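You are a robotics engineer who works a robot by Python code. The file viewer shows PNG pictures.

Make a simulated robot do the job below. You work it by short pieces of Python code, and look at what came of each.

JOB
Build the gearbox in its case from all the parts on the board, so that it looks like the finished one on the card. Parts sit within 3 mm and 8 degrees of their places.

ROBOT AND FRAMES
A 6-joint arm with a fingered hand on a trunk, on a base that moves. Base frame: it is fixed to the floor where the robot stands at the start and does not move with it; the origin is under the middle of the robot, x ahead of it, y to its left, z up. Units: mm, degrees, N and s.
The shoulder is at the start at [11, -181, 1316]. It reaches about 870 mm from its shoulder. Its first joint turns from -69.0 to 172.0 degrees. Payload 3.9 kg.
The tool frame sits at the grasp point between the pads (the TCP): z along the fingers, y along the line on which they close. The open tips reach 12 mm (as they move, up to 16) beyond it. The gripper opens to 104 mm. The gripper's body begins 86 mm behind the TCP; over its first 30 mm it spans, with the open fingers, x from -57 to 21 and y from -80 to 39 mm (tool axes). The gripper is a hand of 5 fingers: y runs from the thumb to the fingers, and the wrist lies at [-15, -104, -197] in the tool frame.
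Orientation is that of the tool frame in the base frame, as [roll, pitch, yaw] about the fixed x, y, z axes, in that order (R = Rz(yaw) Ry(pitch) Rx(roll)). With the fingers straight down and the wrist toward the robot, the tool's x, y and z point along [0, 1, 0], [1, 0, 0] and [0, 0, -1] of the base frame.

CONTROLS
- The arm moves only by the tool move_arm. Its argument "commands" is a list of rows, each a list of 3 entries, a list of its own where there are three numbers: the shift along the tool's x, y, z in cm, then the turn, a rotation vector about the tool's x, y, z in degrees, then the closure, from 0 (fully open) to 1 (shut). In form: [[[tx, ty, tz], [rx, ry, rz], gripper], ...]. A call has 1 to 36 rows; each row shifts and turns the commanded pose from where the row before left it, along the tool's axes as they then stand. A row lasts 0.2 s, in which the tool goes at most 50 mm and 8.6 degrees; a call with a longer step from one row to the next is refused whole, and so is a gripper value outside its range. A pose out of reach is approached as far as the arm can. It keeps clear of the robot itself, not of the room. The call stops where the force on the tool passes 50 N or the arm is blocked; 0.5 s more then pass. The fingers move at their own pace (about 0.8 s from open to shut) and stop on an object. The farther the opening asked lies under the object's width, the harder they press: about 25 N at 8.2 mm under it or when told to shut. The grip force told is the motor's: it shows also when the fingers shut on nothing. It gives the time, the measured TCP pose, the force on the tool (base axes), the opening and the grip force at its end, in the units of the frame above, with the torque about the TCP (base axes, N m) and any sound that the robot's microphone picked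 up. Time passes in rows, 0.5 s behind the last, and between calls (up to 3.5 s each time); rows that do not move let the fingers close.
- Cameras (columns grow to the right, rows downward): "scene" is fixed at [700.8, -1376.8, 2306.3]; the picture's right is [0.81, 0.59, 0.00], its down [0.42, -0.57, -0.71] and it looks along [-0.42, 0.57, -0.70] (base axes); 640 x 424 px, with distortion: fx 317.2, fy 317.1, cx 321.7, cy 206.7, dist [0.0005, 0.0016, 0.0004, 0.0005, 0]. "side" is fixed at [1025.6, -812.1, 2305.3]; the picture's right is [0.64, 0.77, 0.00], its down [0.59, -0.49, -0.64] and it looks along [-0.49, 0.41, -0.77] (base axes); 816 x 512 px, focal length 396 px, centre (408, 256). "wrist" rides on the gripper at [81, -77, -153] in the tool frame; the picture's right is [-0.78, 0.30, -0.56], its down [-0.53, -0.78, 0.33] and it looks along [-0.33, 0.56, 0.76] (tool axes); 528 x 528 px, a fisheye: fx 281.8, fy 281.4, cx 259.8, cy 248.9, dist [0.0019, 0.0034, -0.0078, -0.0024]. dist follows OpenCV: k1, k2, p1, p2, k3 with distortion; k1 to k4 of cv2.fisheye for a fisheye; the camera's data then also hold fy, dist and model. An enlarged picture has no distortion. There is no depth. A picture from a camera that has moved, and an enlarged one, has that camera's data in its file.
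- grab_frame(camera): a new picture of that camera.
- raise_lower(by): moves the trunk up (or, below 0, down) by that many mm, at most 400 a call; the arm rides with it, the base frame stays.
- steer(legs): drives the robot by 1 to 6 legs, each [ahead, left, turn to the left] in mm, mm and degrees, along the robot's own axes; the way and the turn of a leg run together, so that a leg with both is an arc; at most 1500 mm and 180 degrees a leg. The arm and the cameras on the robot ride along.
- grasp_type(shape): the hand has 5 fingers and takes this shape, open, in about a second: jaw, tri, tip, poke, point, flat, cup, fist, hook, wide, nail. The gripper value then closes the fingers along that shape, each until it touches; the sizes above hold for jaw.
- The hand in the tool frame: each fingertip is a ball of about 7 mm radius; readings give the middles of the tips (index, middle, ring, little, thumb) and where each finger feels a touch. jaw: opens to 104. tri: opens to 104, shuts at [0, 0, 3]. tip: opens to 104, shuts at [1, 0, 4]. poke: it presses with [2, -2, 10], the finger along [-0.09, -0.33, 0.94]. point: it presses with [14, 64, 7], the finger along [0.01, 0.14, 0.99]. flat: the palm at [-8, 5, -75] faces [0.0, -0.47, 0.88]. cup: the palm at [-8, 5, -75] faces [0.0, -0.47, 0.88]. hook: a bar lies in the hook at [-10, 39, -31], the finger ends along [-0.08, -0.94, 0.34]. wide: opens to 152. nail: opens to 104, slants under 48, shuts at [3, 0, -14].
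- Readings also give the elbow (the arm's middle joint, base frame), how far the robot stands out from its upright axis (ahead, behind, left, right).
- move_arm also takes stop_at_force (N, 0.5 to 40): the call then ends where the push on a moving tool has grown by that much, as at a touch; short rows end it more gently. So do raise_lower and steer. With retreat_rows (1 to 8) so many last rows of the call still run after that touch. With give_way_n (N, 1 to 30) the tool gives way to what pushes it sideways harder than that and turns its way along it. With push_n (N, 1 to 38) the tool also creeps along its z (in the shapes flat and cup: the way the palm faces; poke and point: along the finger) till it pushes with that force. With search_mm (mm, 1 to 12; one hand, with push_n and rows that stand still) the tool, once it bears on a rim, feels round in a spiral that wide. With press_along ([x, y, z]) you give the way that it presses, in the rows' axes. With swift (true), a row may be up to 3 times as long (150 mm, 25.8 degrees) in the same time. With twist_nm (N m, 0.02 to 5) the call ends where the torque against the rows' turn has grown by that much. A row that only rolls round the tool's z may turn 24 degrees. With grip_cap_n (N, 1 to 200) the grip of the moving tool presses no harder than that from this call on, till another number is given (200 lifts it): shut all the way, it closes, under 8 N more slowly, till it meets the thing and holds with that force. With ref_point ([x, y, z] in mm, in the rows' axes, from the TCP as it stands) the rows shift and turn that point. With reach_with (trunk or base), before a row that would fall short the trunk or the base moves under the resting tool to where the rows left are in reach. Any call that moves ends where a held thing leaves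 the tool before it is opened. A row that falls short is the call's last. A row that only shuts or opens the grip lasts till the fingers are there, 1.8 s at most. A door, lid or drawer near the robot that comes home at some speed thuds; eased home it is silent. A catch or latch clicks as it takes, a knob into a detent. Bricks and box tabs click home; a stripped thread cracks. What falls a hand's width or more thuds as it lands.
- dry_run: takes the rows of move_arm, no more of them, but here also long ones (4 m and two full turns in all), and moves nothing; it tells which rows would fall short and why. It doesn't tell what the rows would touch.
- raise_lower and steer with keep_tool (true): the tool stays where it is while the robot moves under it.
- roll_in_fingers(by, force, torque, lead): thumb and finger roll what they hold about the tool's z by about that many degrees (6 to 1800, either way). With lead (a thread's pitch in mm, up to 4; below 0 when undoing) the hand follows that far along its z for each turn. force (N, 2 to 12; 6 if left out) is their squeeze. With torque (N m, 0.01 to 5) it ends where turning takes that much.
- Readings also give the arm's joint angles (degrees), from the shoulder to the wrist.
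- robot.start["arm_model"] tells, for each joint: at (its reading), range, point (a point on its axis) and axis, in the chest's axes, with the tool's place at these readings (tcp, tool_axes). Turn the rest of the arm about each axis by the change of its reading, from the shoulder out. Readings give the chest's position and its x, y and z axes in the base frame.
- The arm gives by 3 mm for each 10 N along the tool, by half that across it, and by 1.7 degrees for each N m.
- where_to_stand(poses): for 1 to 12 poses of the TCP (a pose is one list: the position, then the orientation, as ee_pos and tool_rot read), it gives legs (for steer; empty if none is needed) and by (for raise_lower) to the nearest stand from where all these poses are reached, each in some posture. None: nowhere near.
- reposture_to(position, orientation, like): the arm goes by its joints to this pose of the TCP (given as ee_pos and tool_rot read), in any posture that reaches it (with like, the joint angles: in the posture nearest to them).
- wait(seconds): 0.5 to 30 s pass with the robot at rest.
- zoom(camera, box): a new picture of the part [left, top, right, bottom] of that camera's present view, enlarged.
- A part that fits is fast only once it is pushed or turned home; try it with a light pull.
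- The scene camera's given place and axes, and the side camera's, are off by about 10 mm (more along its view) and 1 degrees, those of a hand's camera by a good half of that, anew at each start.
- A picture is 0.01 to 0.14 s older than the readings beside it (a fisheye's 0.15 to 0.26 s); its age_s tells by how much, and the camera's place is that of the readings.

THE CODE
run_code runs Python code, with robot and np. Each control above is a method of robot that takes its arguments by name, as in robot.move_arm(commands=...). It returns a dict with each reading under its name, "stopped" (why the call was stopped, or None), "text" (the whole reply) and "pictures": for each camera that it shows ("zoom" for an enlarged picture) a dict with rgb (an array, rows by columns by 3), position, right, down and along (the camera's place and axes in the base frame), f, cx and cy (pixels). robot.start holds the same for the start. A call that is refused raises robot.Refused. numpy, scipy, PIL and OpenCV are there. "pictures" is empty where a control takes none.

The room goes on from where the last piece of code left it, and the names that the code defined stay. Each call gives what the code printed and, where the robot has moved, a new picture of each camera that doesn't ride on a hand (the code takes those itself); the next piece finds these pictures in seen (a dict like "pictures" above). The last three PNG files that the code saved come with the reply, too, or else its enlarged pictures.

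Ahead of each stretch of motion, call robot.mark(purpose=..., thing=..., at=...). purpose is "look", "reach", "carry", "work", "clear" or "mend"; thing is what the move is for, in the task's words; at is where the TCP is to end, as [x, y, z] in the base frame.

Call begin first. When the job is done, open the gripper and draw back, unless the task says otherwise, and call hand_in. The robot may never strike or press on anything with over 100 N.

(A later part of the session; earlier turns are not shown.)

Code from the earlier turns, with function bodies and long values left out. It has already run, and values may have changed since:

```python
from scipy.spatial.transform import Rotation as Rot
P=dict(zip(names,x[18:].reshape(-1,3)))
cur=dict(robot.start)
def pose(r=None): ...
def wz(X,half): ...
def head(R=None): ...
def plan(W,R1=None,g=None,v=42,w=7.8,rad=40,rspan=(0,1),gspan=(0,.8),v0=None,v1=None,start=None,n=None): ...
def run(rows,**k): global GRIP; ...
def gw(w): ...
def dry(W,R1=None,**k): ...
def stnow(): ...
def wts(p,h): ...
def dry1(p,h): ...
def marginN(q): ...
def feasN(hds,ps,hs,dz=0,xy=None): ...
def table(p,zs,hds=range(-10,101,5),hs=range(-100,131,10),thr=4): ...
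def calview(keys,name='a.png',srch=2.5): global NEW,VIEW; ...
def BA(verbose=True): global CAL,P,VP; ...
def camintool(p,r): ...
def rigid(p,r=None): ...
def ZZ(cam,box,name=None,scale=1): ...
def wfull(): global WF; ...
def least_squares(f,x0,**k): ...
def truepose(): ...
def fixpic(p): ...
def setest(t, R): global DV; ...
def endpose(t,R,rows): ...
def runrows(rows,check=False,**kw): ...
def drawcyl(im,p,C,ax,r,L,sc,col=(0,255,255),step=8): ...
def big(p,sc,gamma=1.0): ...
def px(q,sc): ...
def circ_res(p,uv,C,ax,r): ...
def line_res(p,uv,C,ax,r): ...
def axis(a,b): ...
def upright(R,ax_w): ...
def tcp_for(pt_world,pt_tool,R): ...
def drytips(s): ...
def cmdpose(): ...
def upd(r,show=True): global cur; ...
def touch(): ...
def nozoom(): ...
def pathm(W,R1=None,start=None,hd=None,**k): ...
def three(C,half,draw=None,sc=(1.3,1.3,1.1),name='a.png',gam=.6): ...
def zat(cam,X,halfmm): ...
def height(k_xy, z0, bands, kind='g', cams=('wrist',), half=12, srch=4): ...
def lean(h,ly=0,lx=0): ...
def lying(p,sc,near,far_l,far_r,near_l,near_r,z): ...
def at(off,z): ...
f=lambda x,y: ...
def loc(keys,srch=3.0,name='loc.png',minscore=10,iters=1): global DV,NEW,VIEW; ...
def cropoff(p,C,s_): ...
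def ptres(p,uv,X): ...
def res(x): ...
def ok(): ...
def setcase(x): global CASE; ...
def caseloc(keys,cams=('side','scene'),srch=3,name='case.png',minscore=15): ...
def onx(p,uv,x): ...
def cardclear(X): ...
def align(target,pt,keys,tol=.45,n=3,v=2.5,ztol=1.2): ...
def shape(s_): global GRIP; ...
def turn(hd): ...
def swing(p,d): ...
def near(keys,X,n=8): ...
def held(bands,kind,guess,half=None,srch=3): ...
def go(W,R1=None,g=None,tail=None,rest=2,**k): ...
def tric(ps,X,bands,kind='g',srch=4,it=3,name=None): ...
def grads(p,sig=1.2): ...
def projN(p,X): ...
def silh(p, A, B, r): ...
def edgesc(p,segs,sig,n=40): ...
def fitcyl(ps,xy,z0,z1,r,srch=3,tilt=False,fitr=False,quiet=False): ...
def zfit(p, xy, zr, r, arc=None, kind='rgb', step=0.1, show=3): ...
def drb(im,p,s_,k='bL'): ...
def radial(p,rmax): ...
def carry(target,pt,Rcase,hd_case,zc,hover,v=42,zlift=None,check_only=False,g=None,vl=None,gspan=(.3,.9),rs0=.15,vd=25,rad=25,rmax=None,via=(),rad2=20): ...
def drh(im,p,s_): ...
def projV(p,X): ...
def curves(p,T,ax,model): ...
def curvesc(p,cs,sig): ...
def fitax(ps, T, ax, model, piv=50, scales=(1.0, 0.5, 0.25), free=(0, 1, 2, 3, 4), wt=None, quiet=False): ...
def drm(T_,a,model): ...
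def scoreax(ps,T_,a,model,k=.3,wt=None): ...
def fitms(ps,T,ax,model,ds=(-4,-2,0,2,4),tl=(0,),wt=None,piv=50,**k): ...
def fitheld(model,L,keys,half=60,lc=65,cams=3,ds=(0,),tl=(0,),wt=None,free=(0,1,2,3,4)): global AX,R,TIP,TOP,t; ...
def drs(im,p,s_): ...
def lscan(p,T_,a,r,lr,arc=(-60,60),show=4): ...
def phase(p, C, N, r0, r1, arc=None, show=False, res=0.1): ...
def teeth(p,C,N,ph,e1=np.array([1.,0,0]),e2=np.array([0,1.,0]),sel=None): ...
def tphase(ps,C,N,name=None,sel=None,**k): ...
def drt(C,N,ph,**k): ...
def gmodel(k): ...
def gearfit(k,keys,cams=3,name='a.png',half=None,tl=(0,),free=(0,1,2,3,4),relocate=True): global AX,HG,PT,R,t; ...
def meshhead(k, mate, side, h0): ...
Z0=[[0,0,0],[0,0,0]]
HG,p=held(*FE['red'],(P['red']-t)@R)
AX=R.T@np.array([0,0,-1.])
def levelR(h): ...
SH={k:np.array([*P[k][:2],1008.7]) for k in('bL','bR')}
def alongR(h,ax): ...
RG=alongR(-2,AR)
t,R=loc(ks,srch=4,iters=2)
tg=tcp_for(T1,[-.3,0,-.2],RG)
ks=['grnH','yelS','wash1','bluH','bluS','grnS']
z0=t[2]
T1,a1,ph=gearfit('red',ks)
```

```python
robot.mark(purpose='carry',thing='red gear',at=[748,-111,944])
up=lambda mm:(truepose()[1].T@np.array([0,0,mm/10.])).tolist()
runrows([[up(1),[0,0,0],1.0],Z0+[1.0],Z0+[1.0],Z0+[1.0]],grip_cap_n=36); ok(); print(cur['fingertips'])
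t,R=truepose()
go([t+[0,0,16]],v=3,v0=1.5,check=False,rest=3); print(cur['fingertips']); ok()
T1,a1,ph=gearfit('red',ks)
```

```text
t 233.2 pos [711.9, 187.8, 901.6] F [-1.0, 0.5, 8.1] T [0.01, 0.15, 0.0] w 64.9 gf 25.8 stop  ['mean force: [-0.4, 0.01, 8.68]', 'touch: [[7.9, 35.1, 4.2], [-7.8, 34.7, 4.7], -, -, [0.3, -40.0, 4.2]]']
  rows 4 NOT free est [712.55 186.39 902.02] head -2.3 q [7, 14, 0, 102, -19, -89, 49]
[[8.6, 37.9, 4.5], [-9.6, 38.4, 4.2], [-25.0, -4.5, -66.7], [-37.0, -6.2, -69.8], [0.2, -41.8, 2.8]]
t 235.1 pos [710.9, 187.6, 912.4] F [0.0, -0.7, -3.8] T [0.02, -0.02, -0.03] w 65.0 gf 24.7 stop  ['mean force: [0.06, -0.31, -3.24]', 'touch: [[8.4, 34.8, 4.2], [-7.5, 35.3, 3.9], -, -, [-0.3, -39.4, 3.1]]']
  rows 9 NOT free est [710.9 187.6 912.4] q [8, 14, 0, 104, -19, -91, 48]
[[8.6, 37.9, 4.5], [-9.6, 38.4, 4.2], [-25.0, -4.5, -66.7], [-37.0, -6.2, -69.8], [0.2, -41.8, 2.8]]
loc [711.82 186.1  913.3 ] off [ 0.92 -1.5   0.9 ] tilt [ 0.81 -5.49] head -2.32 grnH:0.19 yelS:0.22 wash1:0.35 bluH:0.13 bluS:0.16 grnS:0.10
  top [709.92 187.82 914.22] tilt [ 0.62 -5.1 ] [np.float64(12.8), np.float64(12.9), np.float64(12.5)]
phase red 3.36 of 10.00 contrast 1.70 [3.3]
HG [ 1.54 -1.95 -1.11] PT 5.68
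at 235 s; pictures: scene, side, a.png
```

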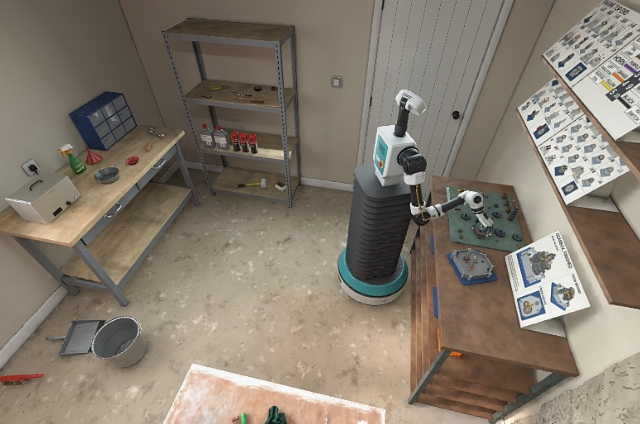

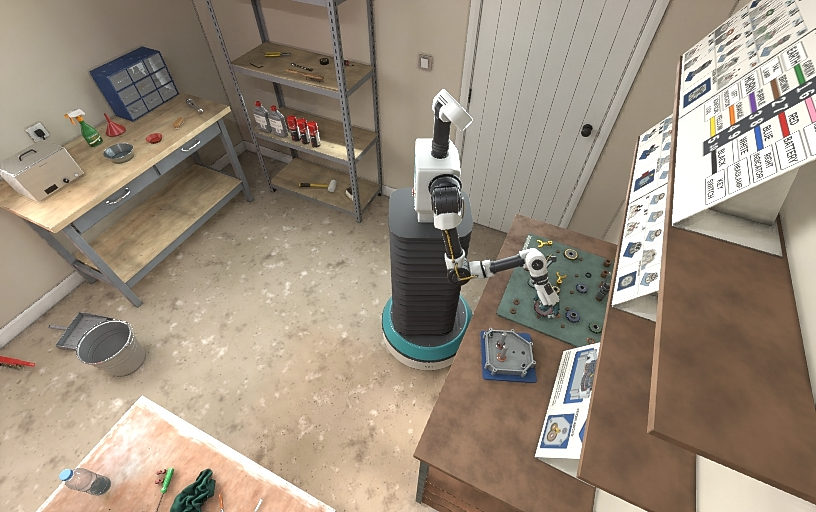

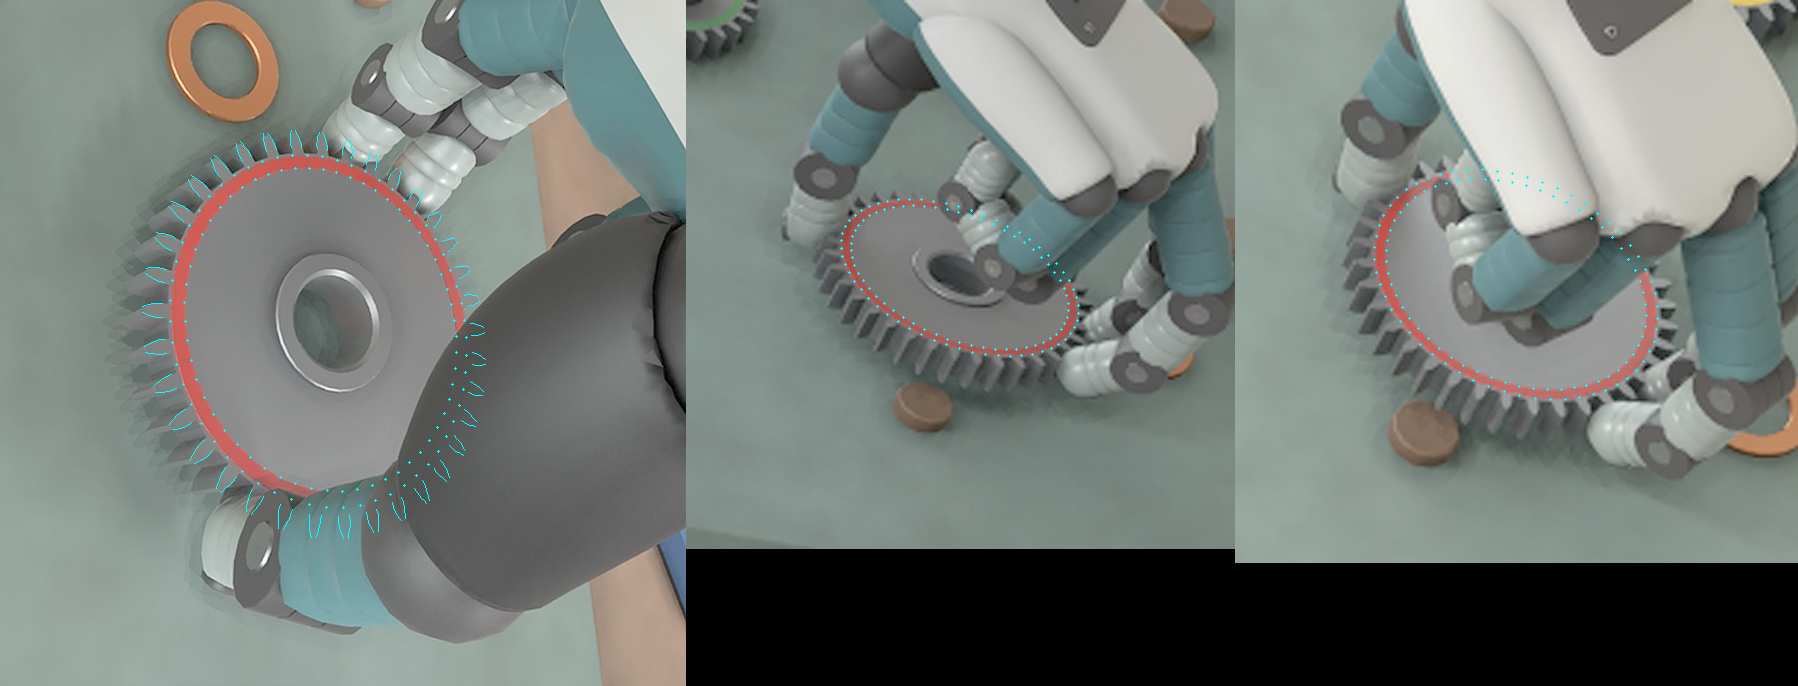

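```python
runrows([Z0+[gw(60)]]*3); print(cur['fingertips']); ok()
T1,a1,ph=gearfit('red',ks)
```

```text
t 236.0 pos [711.0, 187.6, 912.2] F [0.4, 0.1, -3.5] T [-0.01, 0.0, 0.02] w 65.6 gf 16.9 stop  ['mean force: [-0.12, -0.03, -3.35]', 'touch: [[8.0, 34.9, 4.0], [-8.8, 35.1, 4.1], -, -, [-0.8, -38.6, 2.8]]']
  rows 3 NOT free est [711.92 186.1  913.1 ] head -2.3 q [8, 14, 0, 104, -19, -91, 48]
[[7.5, 38.7, 3.4], [-7.6, 38.9, 4.3], [-25.0, -4.5, -66.7], [-37.0, -6.2, -69.8], [-1.0, -43.6, 2.6]]
loc [711.93 186.1  913.11] off [ 0.93 -1.5   0.91] tilt [ 0.8  -5.49] head -2.34 grnH:0.18 yelS:0.23 wash1:0.32 bluH:0.07 bluS:0.14 grnS:0.10
  top [710.03 186.59 914.18] tilt [ 0.42 -3.67] [np.float64(12.7), np.float64(13.1), np.float64(12.6)]
phase red 3.05 of 10.00 contrast 1.64 [3.0]
HG [ 0.3  -1.91 -1.14] PT 5.38
at 236 s; pictures: scene, side, a.png
```

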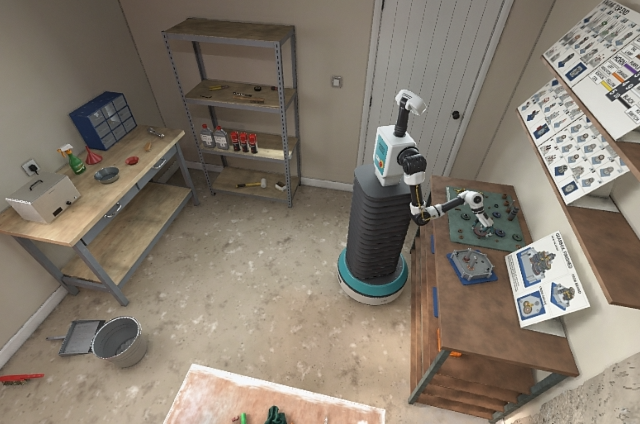

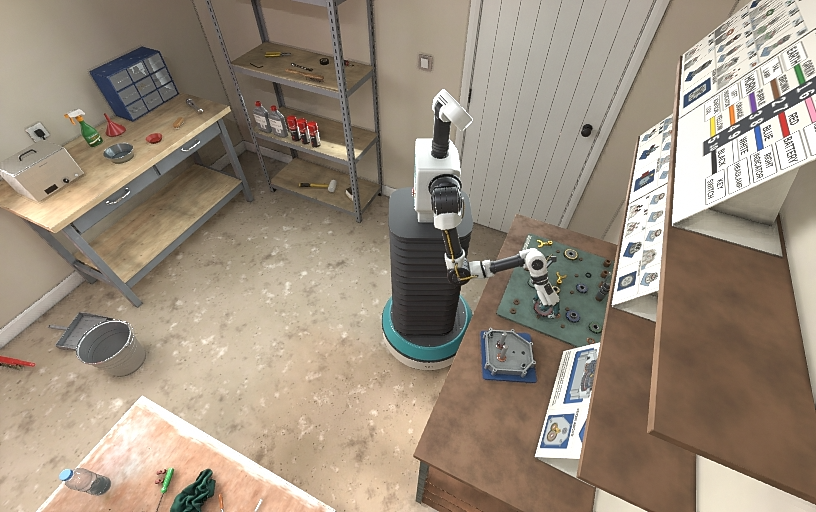

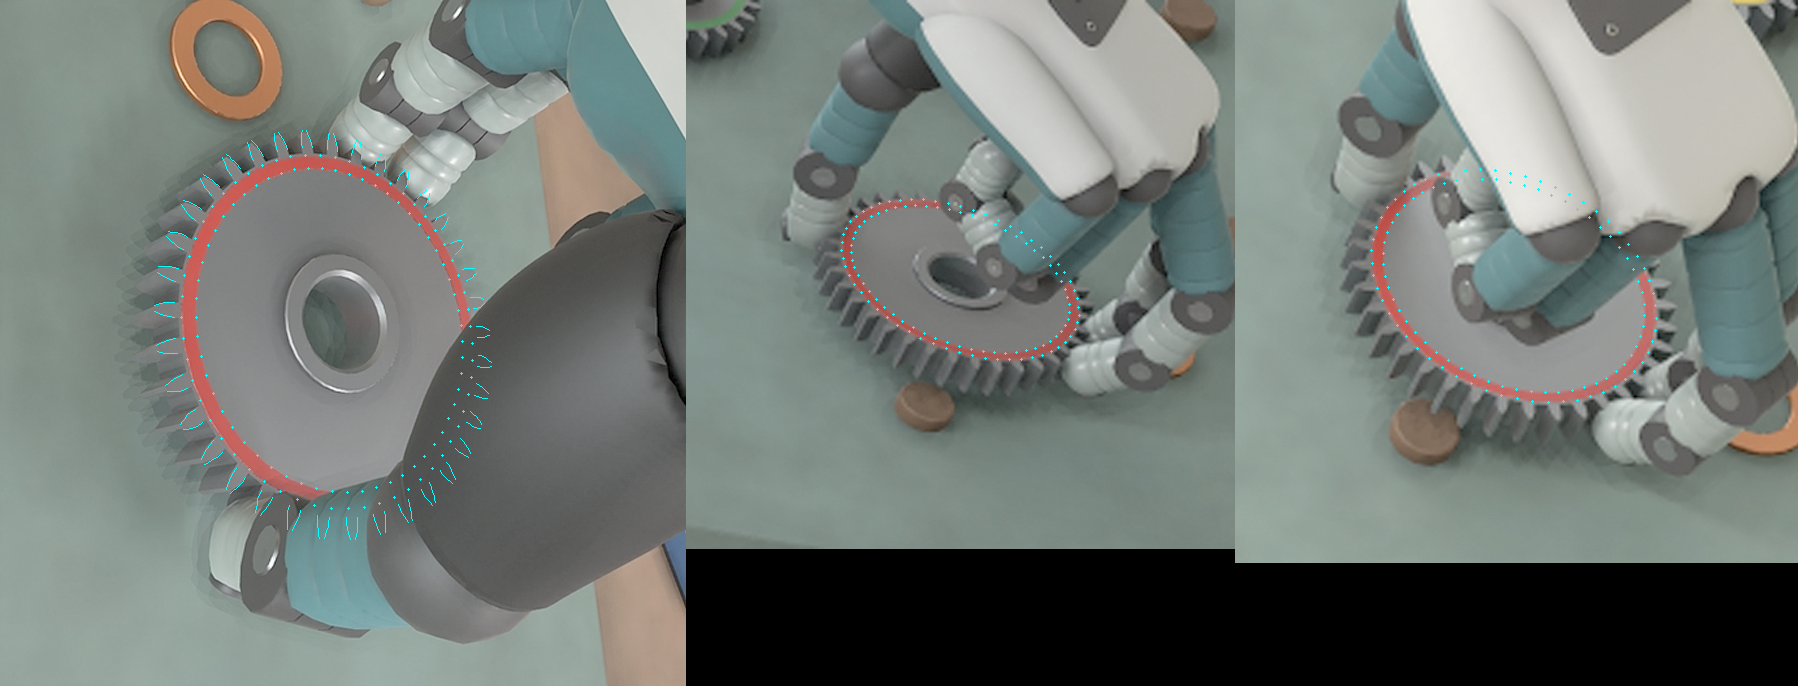

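```python
runrows([Z0+[gw(52)]]*3); print(cur['fingertips']); ok()
T1,a1,ph=gearfit('red',ks,name=None)
_=three(T1,50,None)
```

```text
t 236.8 pos [710.9, 187.6, 912.2] F [-0.2, -0.1, -3.2] T [0.01, -0.04, 0.02] w 65.8 gf 25.2 stop  ['mean force: [-0.08, 0.15, -3.49]', 'touch: [[8.7, 34.6, 4.2], [-8.8, 35.4, 3.7], -, -, [-1.6, -39.0, 2.8]]']
  rows 3 free est [711.93 186.1  913.11] head -2.3 q [8, 14, 0, 104, -19, -91, 48]
[[7.5, 38.7, 3.4], [-7.6, 38.9, 4.3], [-25.0, -4.5, -66.7], [-37.0, -6.2, -69.8], [-0.7, -41.4, 2.3]]
loc [711.91 186.11 913.04] off [ 1.01 -1.49  0.84] tilt [ 0.79 -5.49] head -2.33 grnH:0.18 yelS:0.24 wash1:0.32 bluH:0.05 bluS:0.15 grnS:0.12
  top [710.19 186.53 913.9 ] tilt [ 0.4  -4.69] [np.float64(12.6), np.float64(13.1), np.float64(12.5)]
phase red 2.88 of 10.00 contrast 1.74 [2.8]
HG [ 0.27 -1.73 -0.93] PT 5.21
at 237 s; pictures: scene, side, a.png
```

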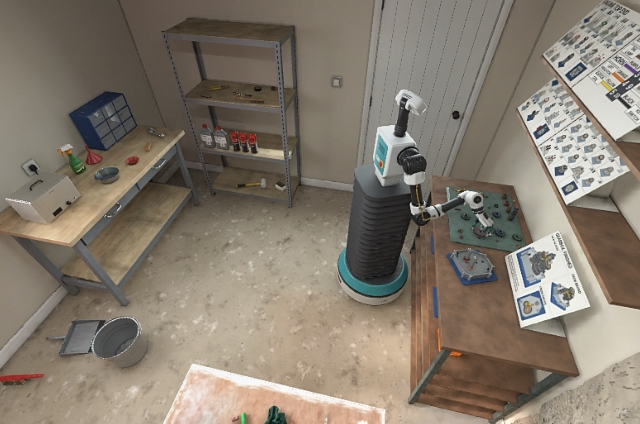

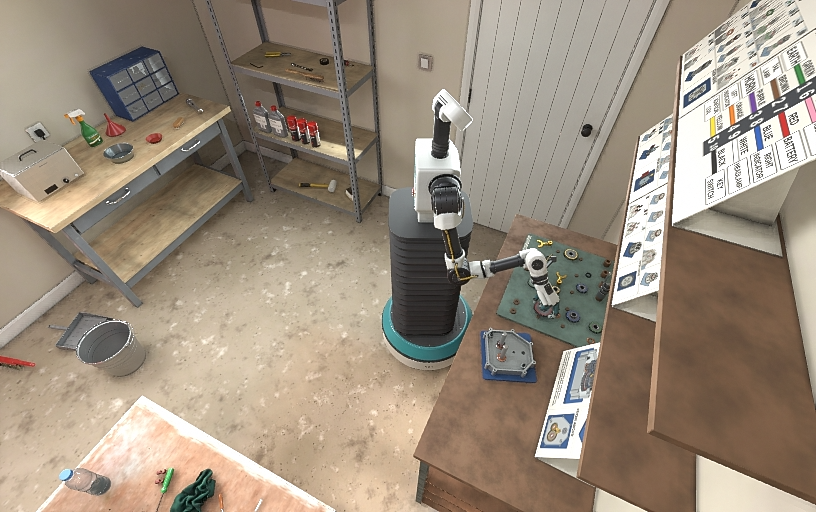

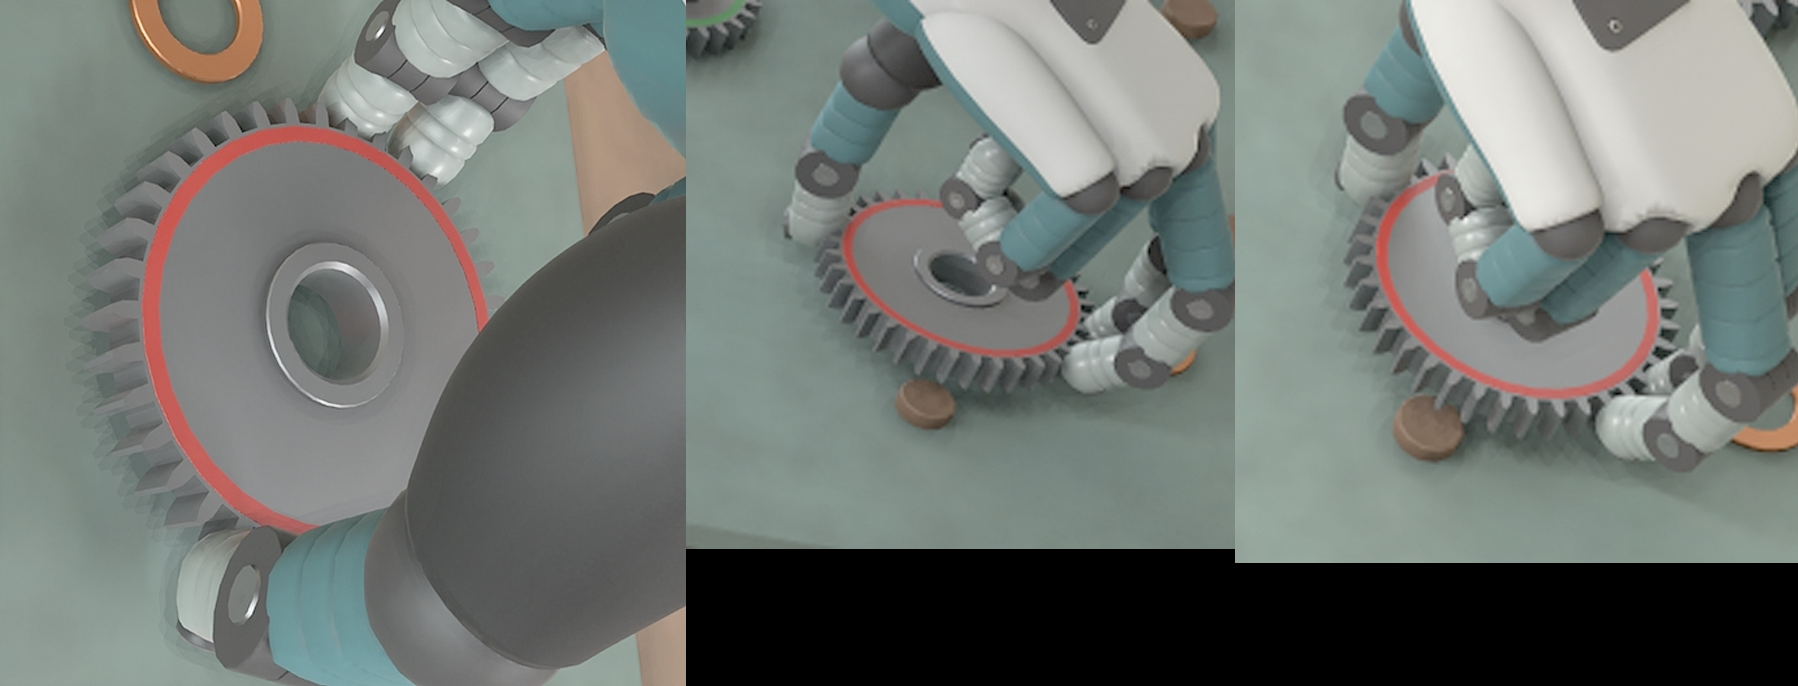

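```python
GRIP=1.0
t,R=truepose(); hg0=HG.copy()
go([t+[0,0,42]],levelR(10),v=5.5,v0=2,v1=3,w=2,rest=2); ok()
T1,a1,ph=gearfit('red',ks); print('slip',HG-hg0)
```

```text
t 238.9 pos [710.9, 185.9, 955.2] F [0.2, -0.3, -3.4] T [0.01, -0.01, 0.01] w 65.8 gf 24.5 stop  ['mean force: [-0.1, 0.19, -3.28]', 'touch: [[8.3, 34.1, 4.2], [-10.0, 34.0, 4.5], -, -, [0.7, -39.3, 2.7]]']
  rows 10 free est [711.91 186.11 955.04] q [4, 24, 0, 115, -2, -92, 44]
loc [712.15 185.37 955.1 ] off [ 1.25 -0.53 -0.1 ] tilt [ 0.5  -0.69] head 10.10 grnH:0.15 yelS:0.16 wash1:0.25 bluH:0.12 bluS:0.20 grnS:0.10
  top [710.35 185.24 956.12] tilt [-0.39  0.06] [np.float64(12.5), np.float64(12.9), np.float64(12.2)]
phase red 5.28 of 10.00 contrast 1.52 [5.3]
HG [ 0.18 -1.79 -1.03] PT -4.83
slip [-0.09 -0.06 -0.1 ]
at 239 s; pictures: scene, side, a.png
```

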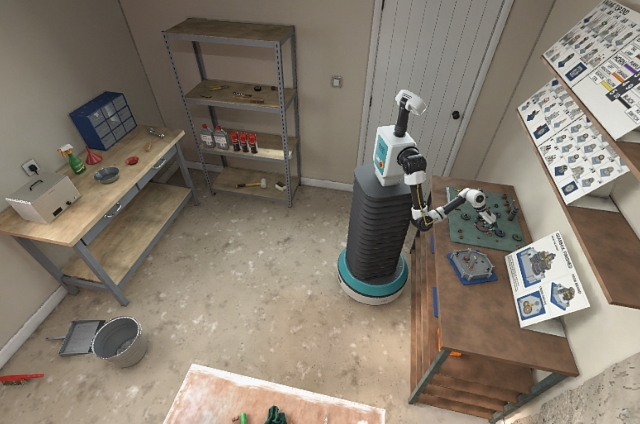

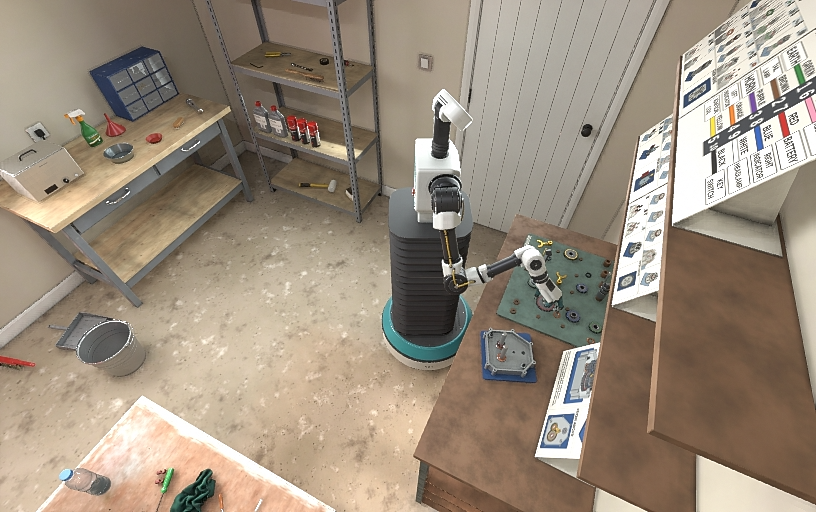

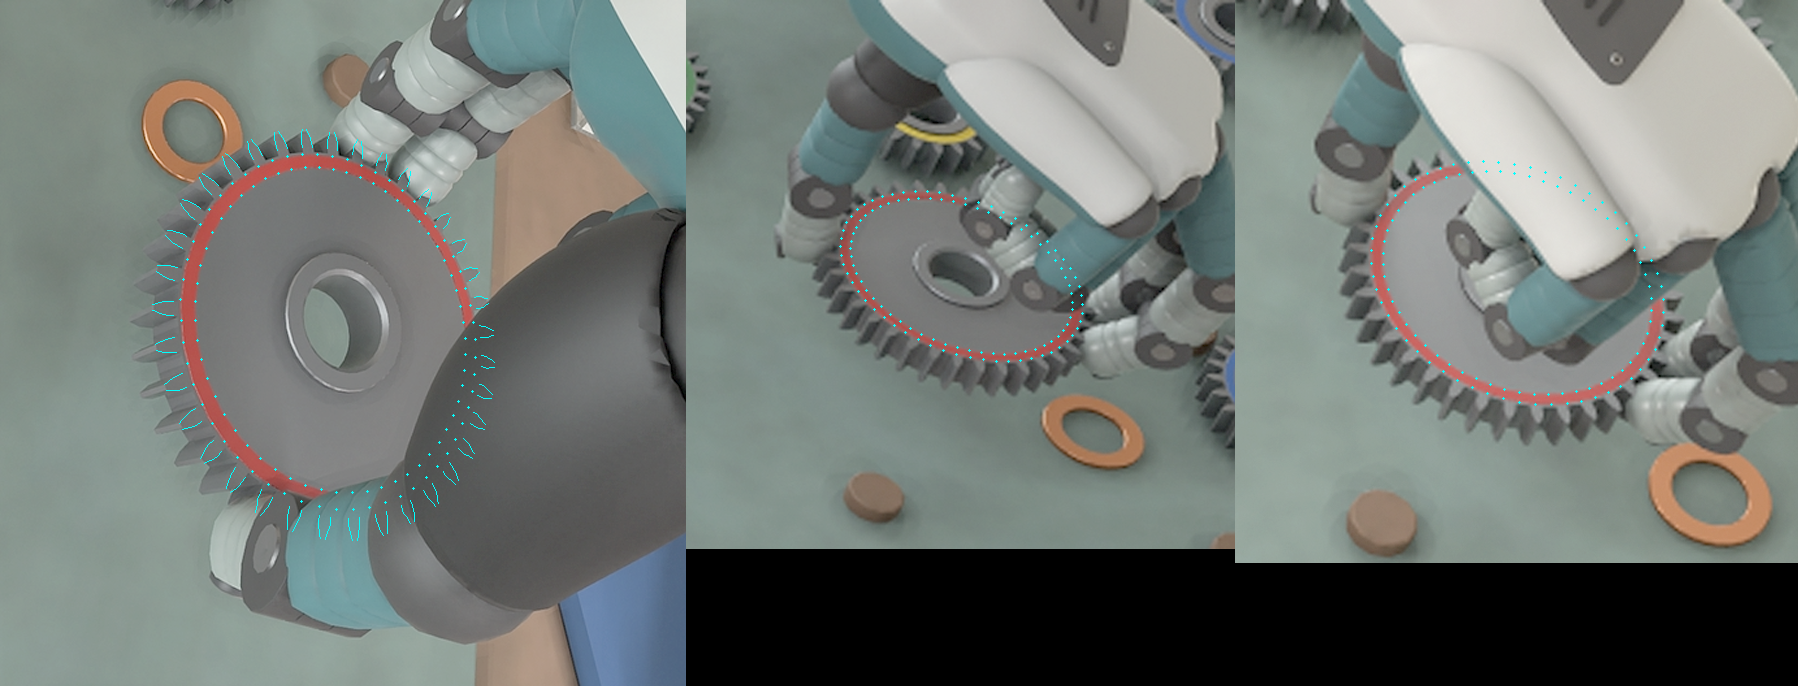

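```python
hm=meshhead('red','pin','R',35); print(hm)
RC=levelR(hm); GB=HG+11.8*AX
HD=23
d=cur['robot x, y, heading'][2]-HD; Rz=Rot.from_euler('z',d,degrees=True).as_matrix()
th=tcp_for(SH['bR'],GB,RC); upp=swing([th[0],th[1],1030],d)
print(upp,pathm([upp],Rz@RC),pathm([th-[0,0,75]],RC,start=(th+[0,0,10],RC),hd=HD))
hg0=HG.copy()
go([upp],Rz@RC,v=6.5,v0=2,v1=3,w=3,far=True,rest=2); ok()
T1,a1,ph=gearfit('red',ks+['fork2']); print('slip',HG-hg0)
```

```text
33.33398076358172
[ 780.19  199.15 1030.  ] [27, 28, 28, 22, 18, 15, 14] [16, 19, 21, 23, 24]
t 243.0 pos [780.5, 199.1, 1030.3] F [-0.4, -1.0, -2.2] T [-0.02, 0.01, -0.02] w 66.0 gf 24.9 stop  ['mean force: [-0.01, -0.12, -3.73]', 'touch: [[8.5, 36.6, 3.7], [-7.5, 35.5, 3.8], -, -, [0.5, -38.8, 3.4]]']
  rows 20 free est [ 780.19  199.15 1030.  ] q [12, 54, 0, 106, 55, -73, 4]
loc [ 780.9   199.23 1029.58] off [ 0.4   0.13 -0.72] tilt [1.09 0.21] head 60.76 grnH:0.06 yelS:0.07 wash1:0.06 bluH:0.06 bluS:0.08 fork2:0.06
  top [ 778.31  199.24 1029.67] tilt [ 0.3  -0.74] [np.float64(13.1), np.float64(11.9), np.float64(9.0)]
phase red 8.72 of 10.00 contrast 1.40 [8.7]
HG [ 2.27 -1.25 -0.14] PT -52.04
slip [2.08 0.53 0.89]
at 243 s; pictures: scene, side, a.png
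```

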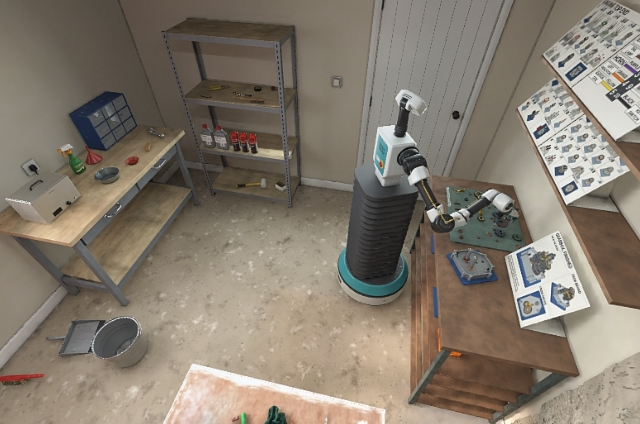

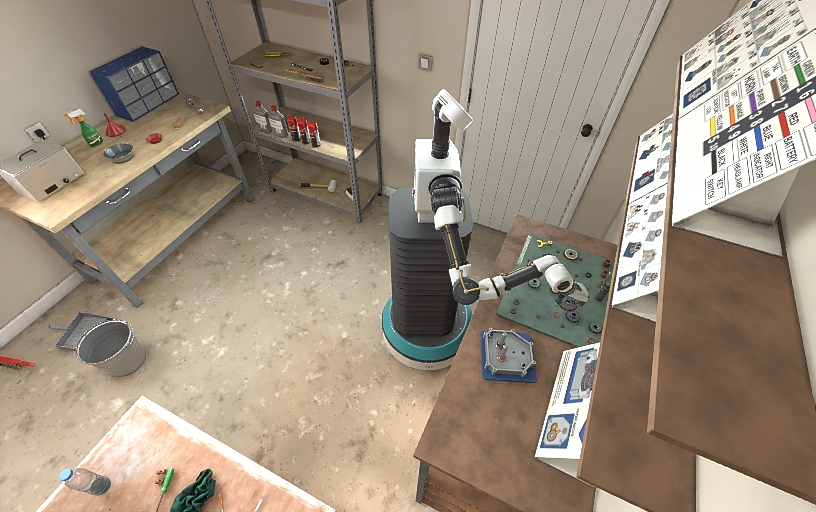

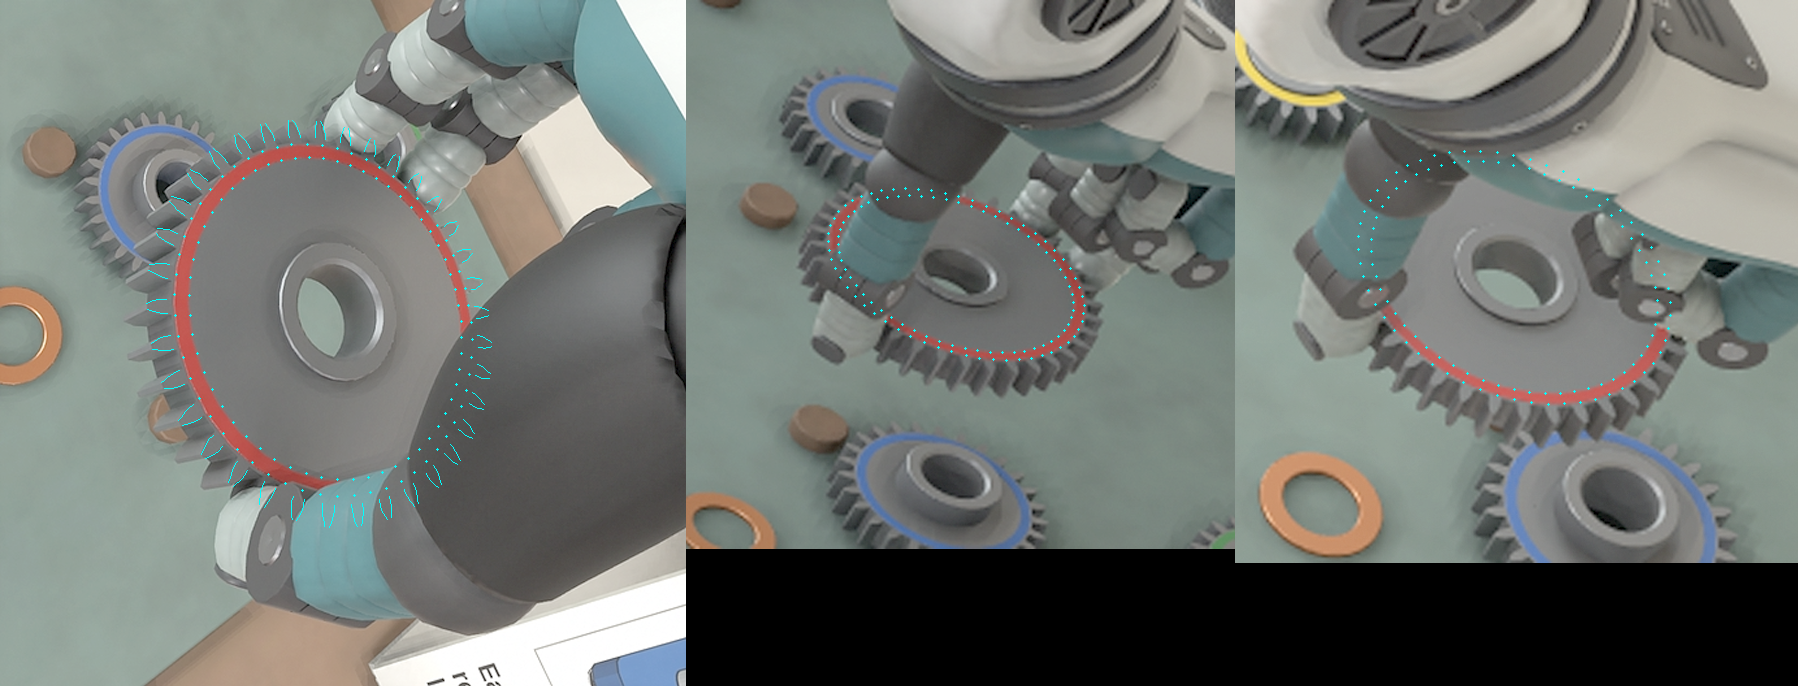

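```python
def turn(hd,**kw):
    d=hd-cur['robot x, y, heading'][2]; upd(robot.steer(legs=[[0,0,float(d)]],**kw)); print('  base',cur['robot x, y, heading']); setest(*pose()); ok()
hg0=HG.copy()
turn(HD,stop_at_force=30)
KEYS=['rail','drum','e1','e2','e3','e8','e7']
loc(KEYS,srch=6,iters=2)
T1,a1,ph=gearfit('red',KEYS,cams=1); print('slip',HG-hg0, T1+a1*11.8-SH['bR'])
```

```text
t 247.2 pos [751.5, -107.6, 1029.8] F [-0.1, -1.0, -3.5] T [0.0, 0.0, -0.01] w 64.8 gf 25.5 stop  ['touch: [[6.9, 35.9, 3.5], [-6.4, 35.1, 3.8], -, -, [0.6, -38.1, 3.2]]']
  base [135.6, 104.2, 23.0]
loc [ 752.87 -106.38 1030.58] off [1.37 1.22 0.78] tilt [ 1.1  -0.35] head 33.54 rail:0.30 drum:0.05 e1:0.13 e2:0.09 e3:0.11 e8:0.18 e7:0.11
loc [ 752.87 -106.38 1030.57] off [1.37 1.22 0.77] tilt [ 1.1  -0.35] head 33.54 rail:0.27 drum:0.04 e1:0.14 e2:0.09 e3:0.11 e8:0.19 e7:0.11
  top [ 749.82 -104.16 1028.94] tilt [ 2.65 -2.96] [np.float64(13.9)]
phase red 3.73 of 10.00 contrast 1.56 [3.7]
HG [ 3.55 -1.34  1.56] PT -29.81
slip [ 1.29 -0.09  1.7 ] [3.38 8.14 8.47]
at 247 s; pictures: scene, side, loc.png, a.png
```

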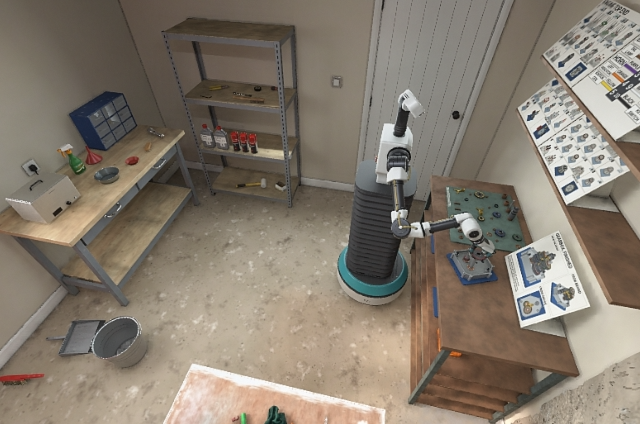

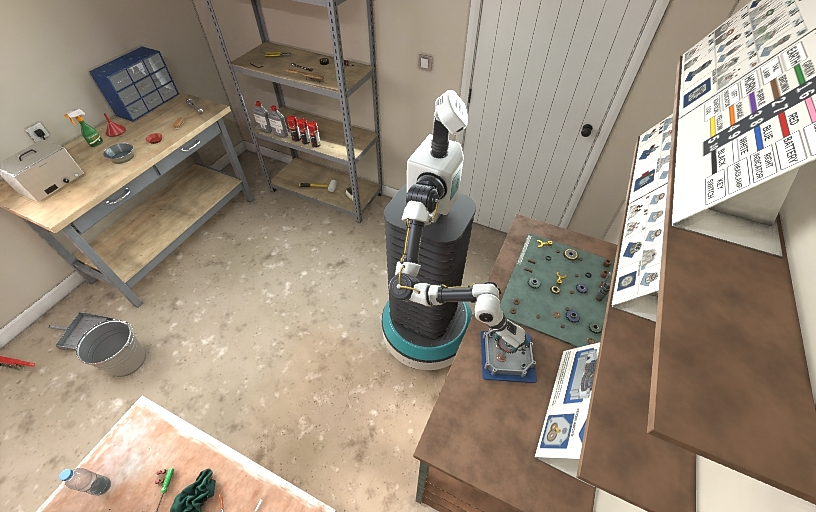

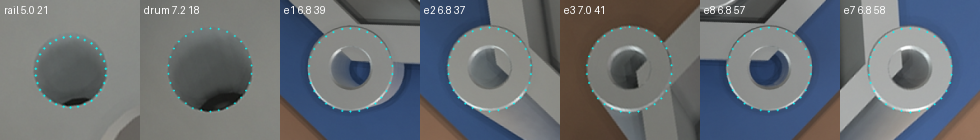

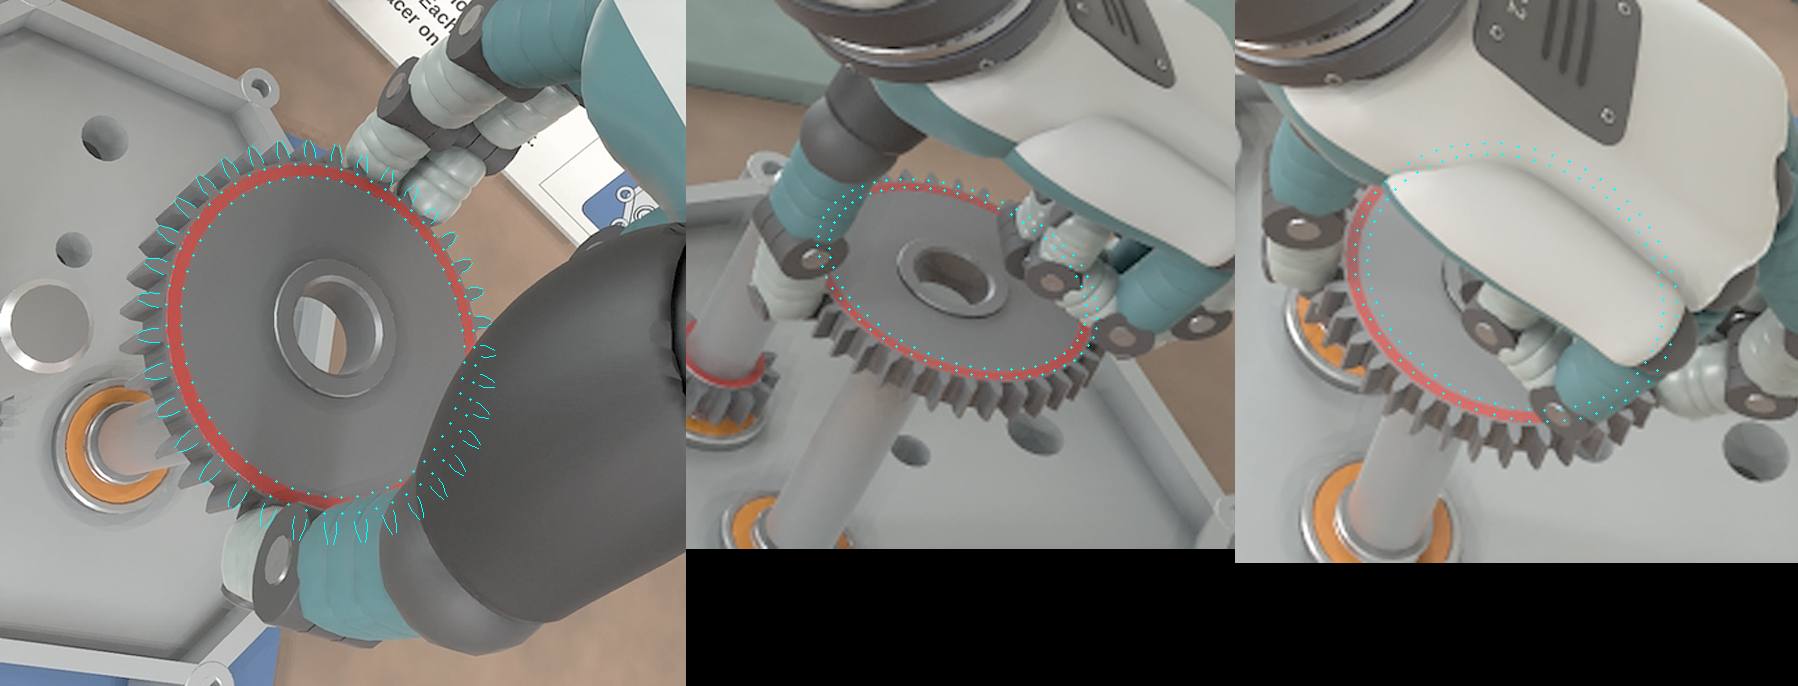

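```python
T1,a1,ph=gearfit('red',KEYS,cams=3,name=None)
print(cur['time_s'],T1+a1*11.8-SH['bR'])
if T1[2]>1020:
    hm=meshhead('red','pin','R',head(R)); RC=levelR(hm); GB=HG+11.8*AX; print(hm)
    a_=tcp_for(SH['bR']+[0,0,4],GB,RC)
    go([a_,a_-[0,0,17]],RC,rspan=(0,.4),v=4.5,v0=3,v1=4,rad=1.5,check=False,rest=1)
    print(cur['text'])
    T1,a1,ph=gearfit('red',KEYS); print(T1+a1*11.8-SH['bR'])
```

```text
loc [ 752.88 -106.38 1030.57] off [1.38 1.22 0.77] tilt [ 1.1  -0.35] head 33.54 rail:0.27 drum:0.05 e1:0.13 e2:0.09 e3:0.11 e8:0.19 e7:0.11
  top [ 750.4  -104.3  1027.95] tilt [ 3.33 -2.9 ] [np.float64(13.6), np.float64(9.0), np.float64(5.5)]
phase red 3.60 of 10.00 contrast 1.49 [3.7]
HG [ 3.14 -0.95  2.55] PT -29.94
247.2 [4.1  8.02 7.49]
38.45136305422034
t 249.1 pos [749.2, -115.9, 1008.7] F [0.0, 0.3, -3.9] T [-0.02, -0.04, -0.01] w 63.7 gf 24.4 stop  ['touch: [[6.7, 36.3, 4.8], [-7.2, 35.3, 3.9], -, -, [-0.3, -37.3, 3.5]]']
  rows 7 NOT free est [ 749.2 -115.9 1008.7] q [12, 56, 0, 101, 64, -71, -4]
time_s: 249.1
ee_pos: [749.2, -115.9, 1008.7]
tool_rot: [-179.6, -3.3, 128.3]
wrist_force: [0.0, 0.3, -3.9]
torque: [-0.02, -0.04, -0.01]
gripper_width: 63.7
grasp_force: 24.4
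shape: tri
fingertips: [[7.4, 39.5, 3.9], [-7.2, 38.2, 3.5], [-25.0, -4.5, -66.7], [-37.0, -6.2, -69.8], [0.5, -41.9, 2.8]]
touch: [[6.7, 36.3, 4.8], [-7.2, 35.3, 3.9], -, -, [-0.3, -37.3, 3.5]]
joint angles: [11.7, 55.9, 0.0, 101.1, 64.2, -71.3, -4.5]
elbow: [385.5, -284.5, 1138.9]
joints allow a turn about the tool's z of: [110.0, -60.0]
trunk travel left (down, up): [-417.0, 40.0]
robot x, y, heading: [135.7, 104.2, 23.0]
stands out: [550.0, 315.0, 284.0, 540.0]
chest position: [112.6, 89.0, 1313.8]
chest axes: [[0.9192, 0.3938, -0.0062], [-0.3938, 0.9192, 0.0044], [0.0075, -0.0016, 1.0]]
loc [ 749.4  -119.02 1008.59] off [ 0.2  -3.12 -0.11] tilt [-2.41  2.24] head 38.18 drum:0.10 e1:0.14 e2:0.02 e3:0.13 e8:0.15 e7:0.05
  top [ 746.37 -116.87 1008.36] tilt [-2.67  4.61] [np.float64(14.1), np.float64(6.9), np.float64(5.0)]
phase red 8.40 of 10.00 contrast 1.44 [8.3]
HG [ 3.55 -1.06  0.45] PT -29.78
[ -1.17  -3.01 -12.09]
at 249 s; pictures: scene, side, a.png
```

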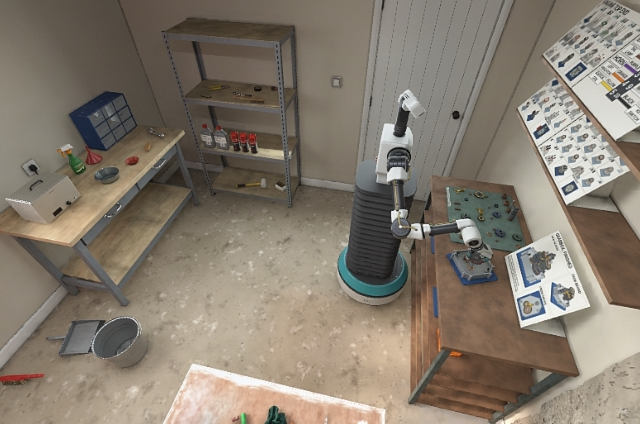

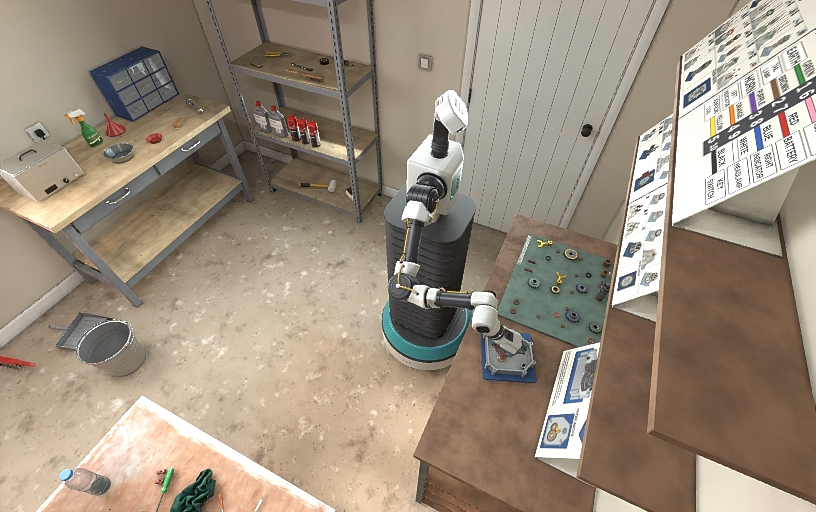

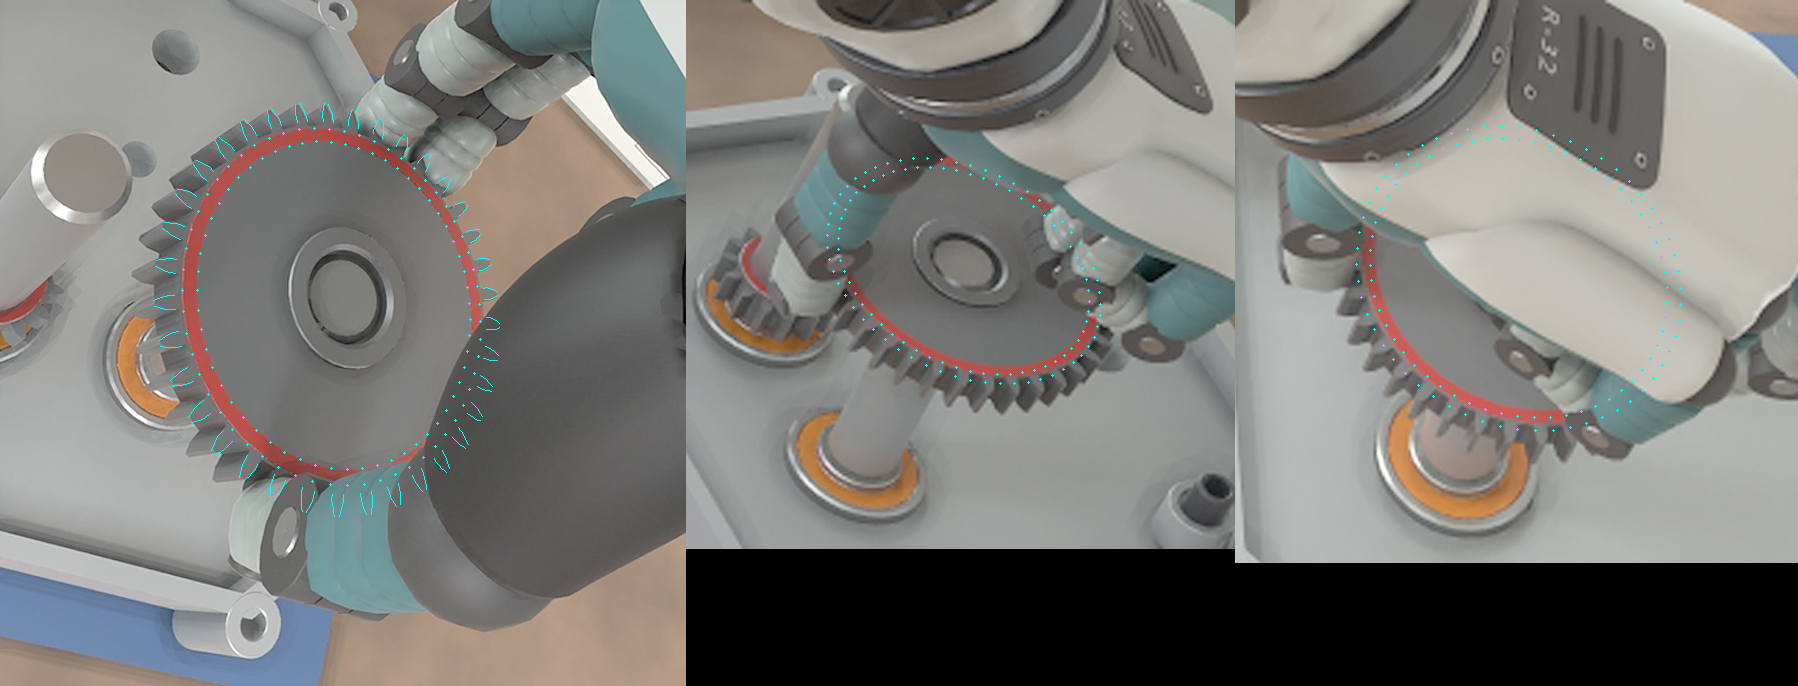

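```python
oP=P['bR'].copy()
caseloc(['e1','e3','e4','e5','e6','e7','e8','drum'],srch=4,name='b.png'); print(P['bR']-oP)
SH={k:np.array([*P[k][:2],1008.7]) for k in('bL','bR')}
T1,a1,ph=gearfit('red',KEYS,cams=3,tl=(-2,0,2)); print(T1+a1*11.8-SH['bR'])
pw=fixpic(wz(T1,50))
M2=gmodel('red')+[('c',13,-1.2,(-90,90)),('c',13,-1.2,(90,270)),('c',9.9,-1.2,(-90,90)),('c',9.9,-1.2,(90,270))]
fitms([pw],T1,a1,M2,ds=(-2,0,2),tl=(-2,0,2),piv=0,scales=(.4,.2))
for c in('scene',): fitms([zat(c,T1,50)],T1,a1,M2,ds=(0,),tl=(-3,0,3),piv=0,scales=(1,.5,.25),free=(0,1,3,4))
```

```text
case [-8.78 -5.76  0.65] e3:0.2 e4:0.8 e5:1.2 e6:1.6 e7:1.1 e1:0.6 e4:1.0 e5:0.8 e6:1.3 e7:1.6 e8:0.2
[0.52 0.76 0.  ]
loc [ 749.85 -118.27 1008.68] off [ 0.65 -2.37 -0.02] tilt [-2.36  2.24] head 38.17 drum:0.04 e1:0.16 e2:0.04 e3:0.11 e8:0.14 e7:0.06
  top [ 746.13 -115.95 1009.82] tilt [-3.84  2.61] [np.float64(13.8), np.float64(9.1), np.float64(7.4)]
  top [ 746.13 -115.95 1009.83] tilt [-3.85  2.61] [np.float64(13.8), np.float64(9.1), np.float64(7.4)]
  top [ 746.71 -116.04 1010.16] tilt [0.06 3.27] [np.float64(11.5), np.float64(8.7), np.float64(7.4)]
phase red 7.98 of 10.00 contrast 1.61 [8.0]
HG [ 4.18 -1.49 -0.89] PT -30.19
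[ -2.16  -3.25 -10.64]
  top [ 746.54 -116.09 1009.09] tilt [-3.14  3.58] [np.float64(24.7)]
  top [ 746.53 -116.09 1009.1 ] tilt [-3.16  3.58] [np.float64(24.7)]
  top [ 746.58 -116.09 1009.01] tilt [-3.1   3.54] [np.float64(24.7)]
  top [ 746.05 -115.84 1009.82] tilt [-1.59  3.03] [np.float64(19.3)]
  top [ 746.05 -115.84 1009.82] tilt [-1.59  3.02] [np.float64(19.3)]
  top [ 745.77 -116.75 1009.82] tilt [-4.87  0.24] [np.float64(18.4)]
at 249 s; pictures: b.png, a.png
```

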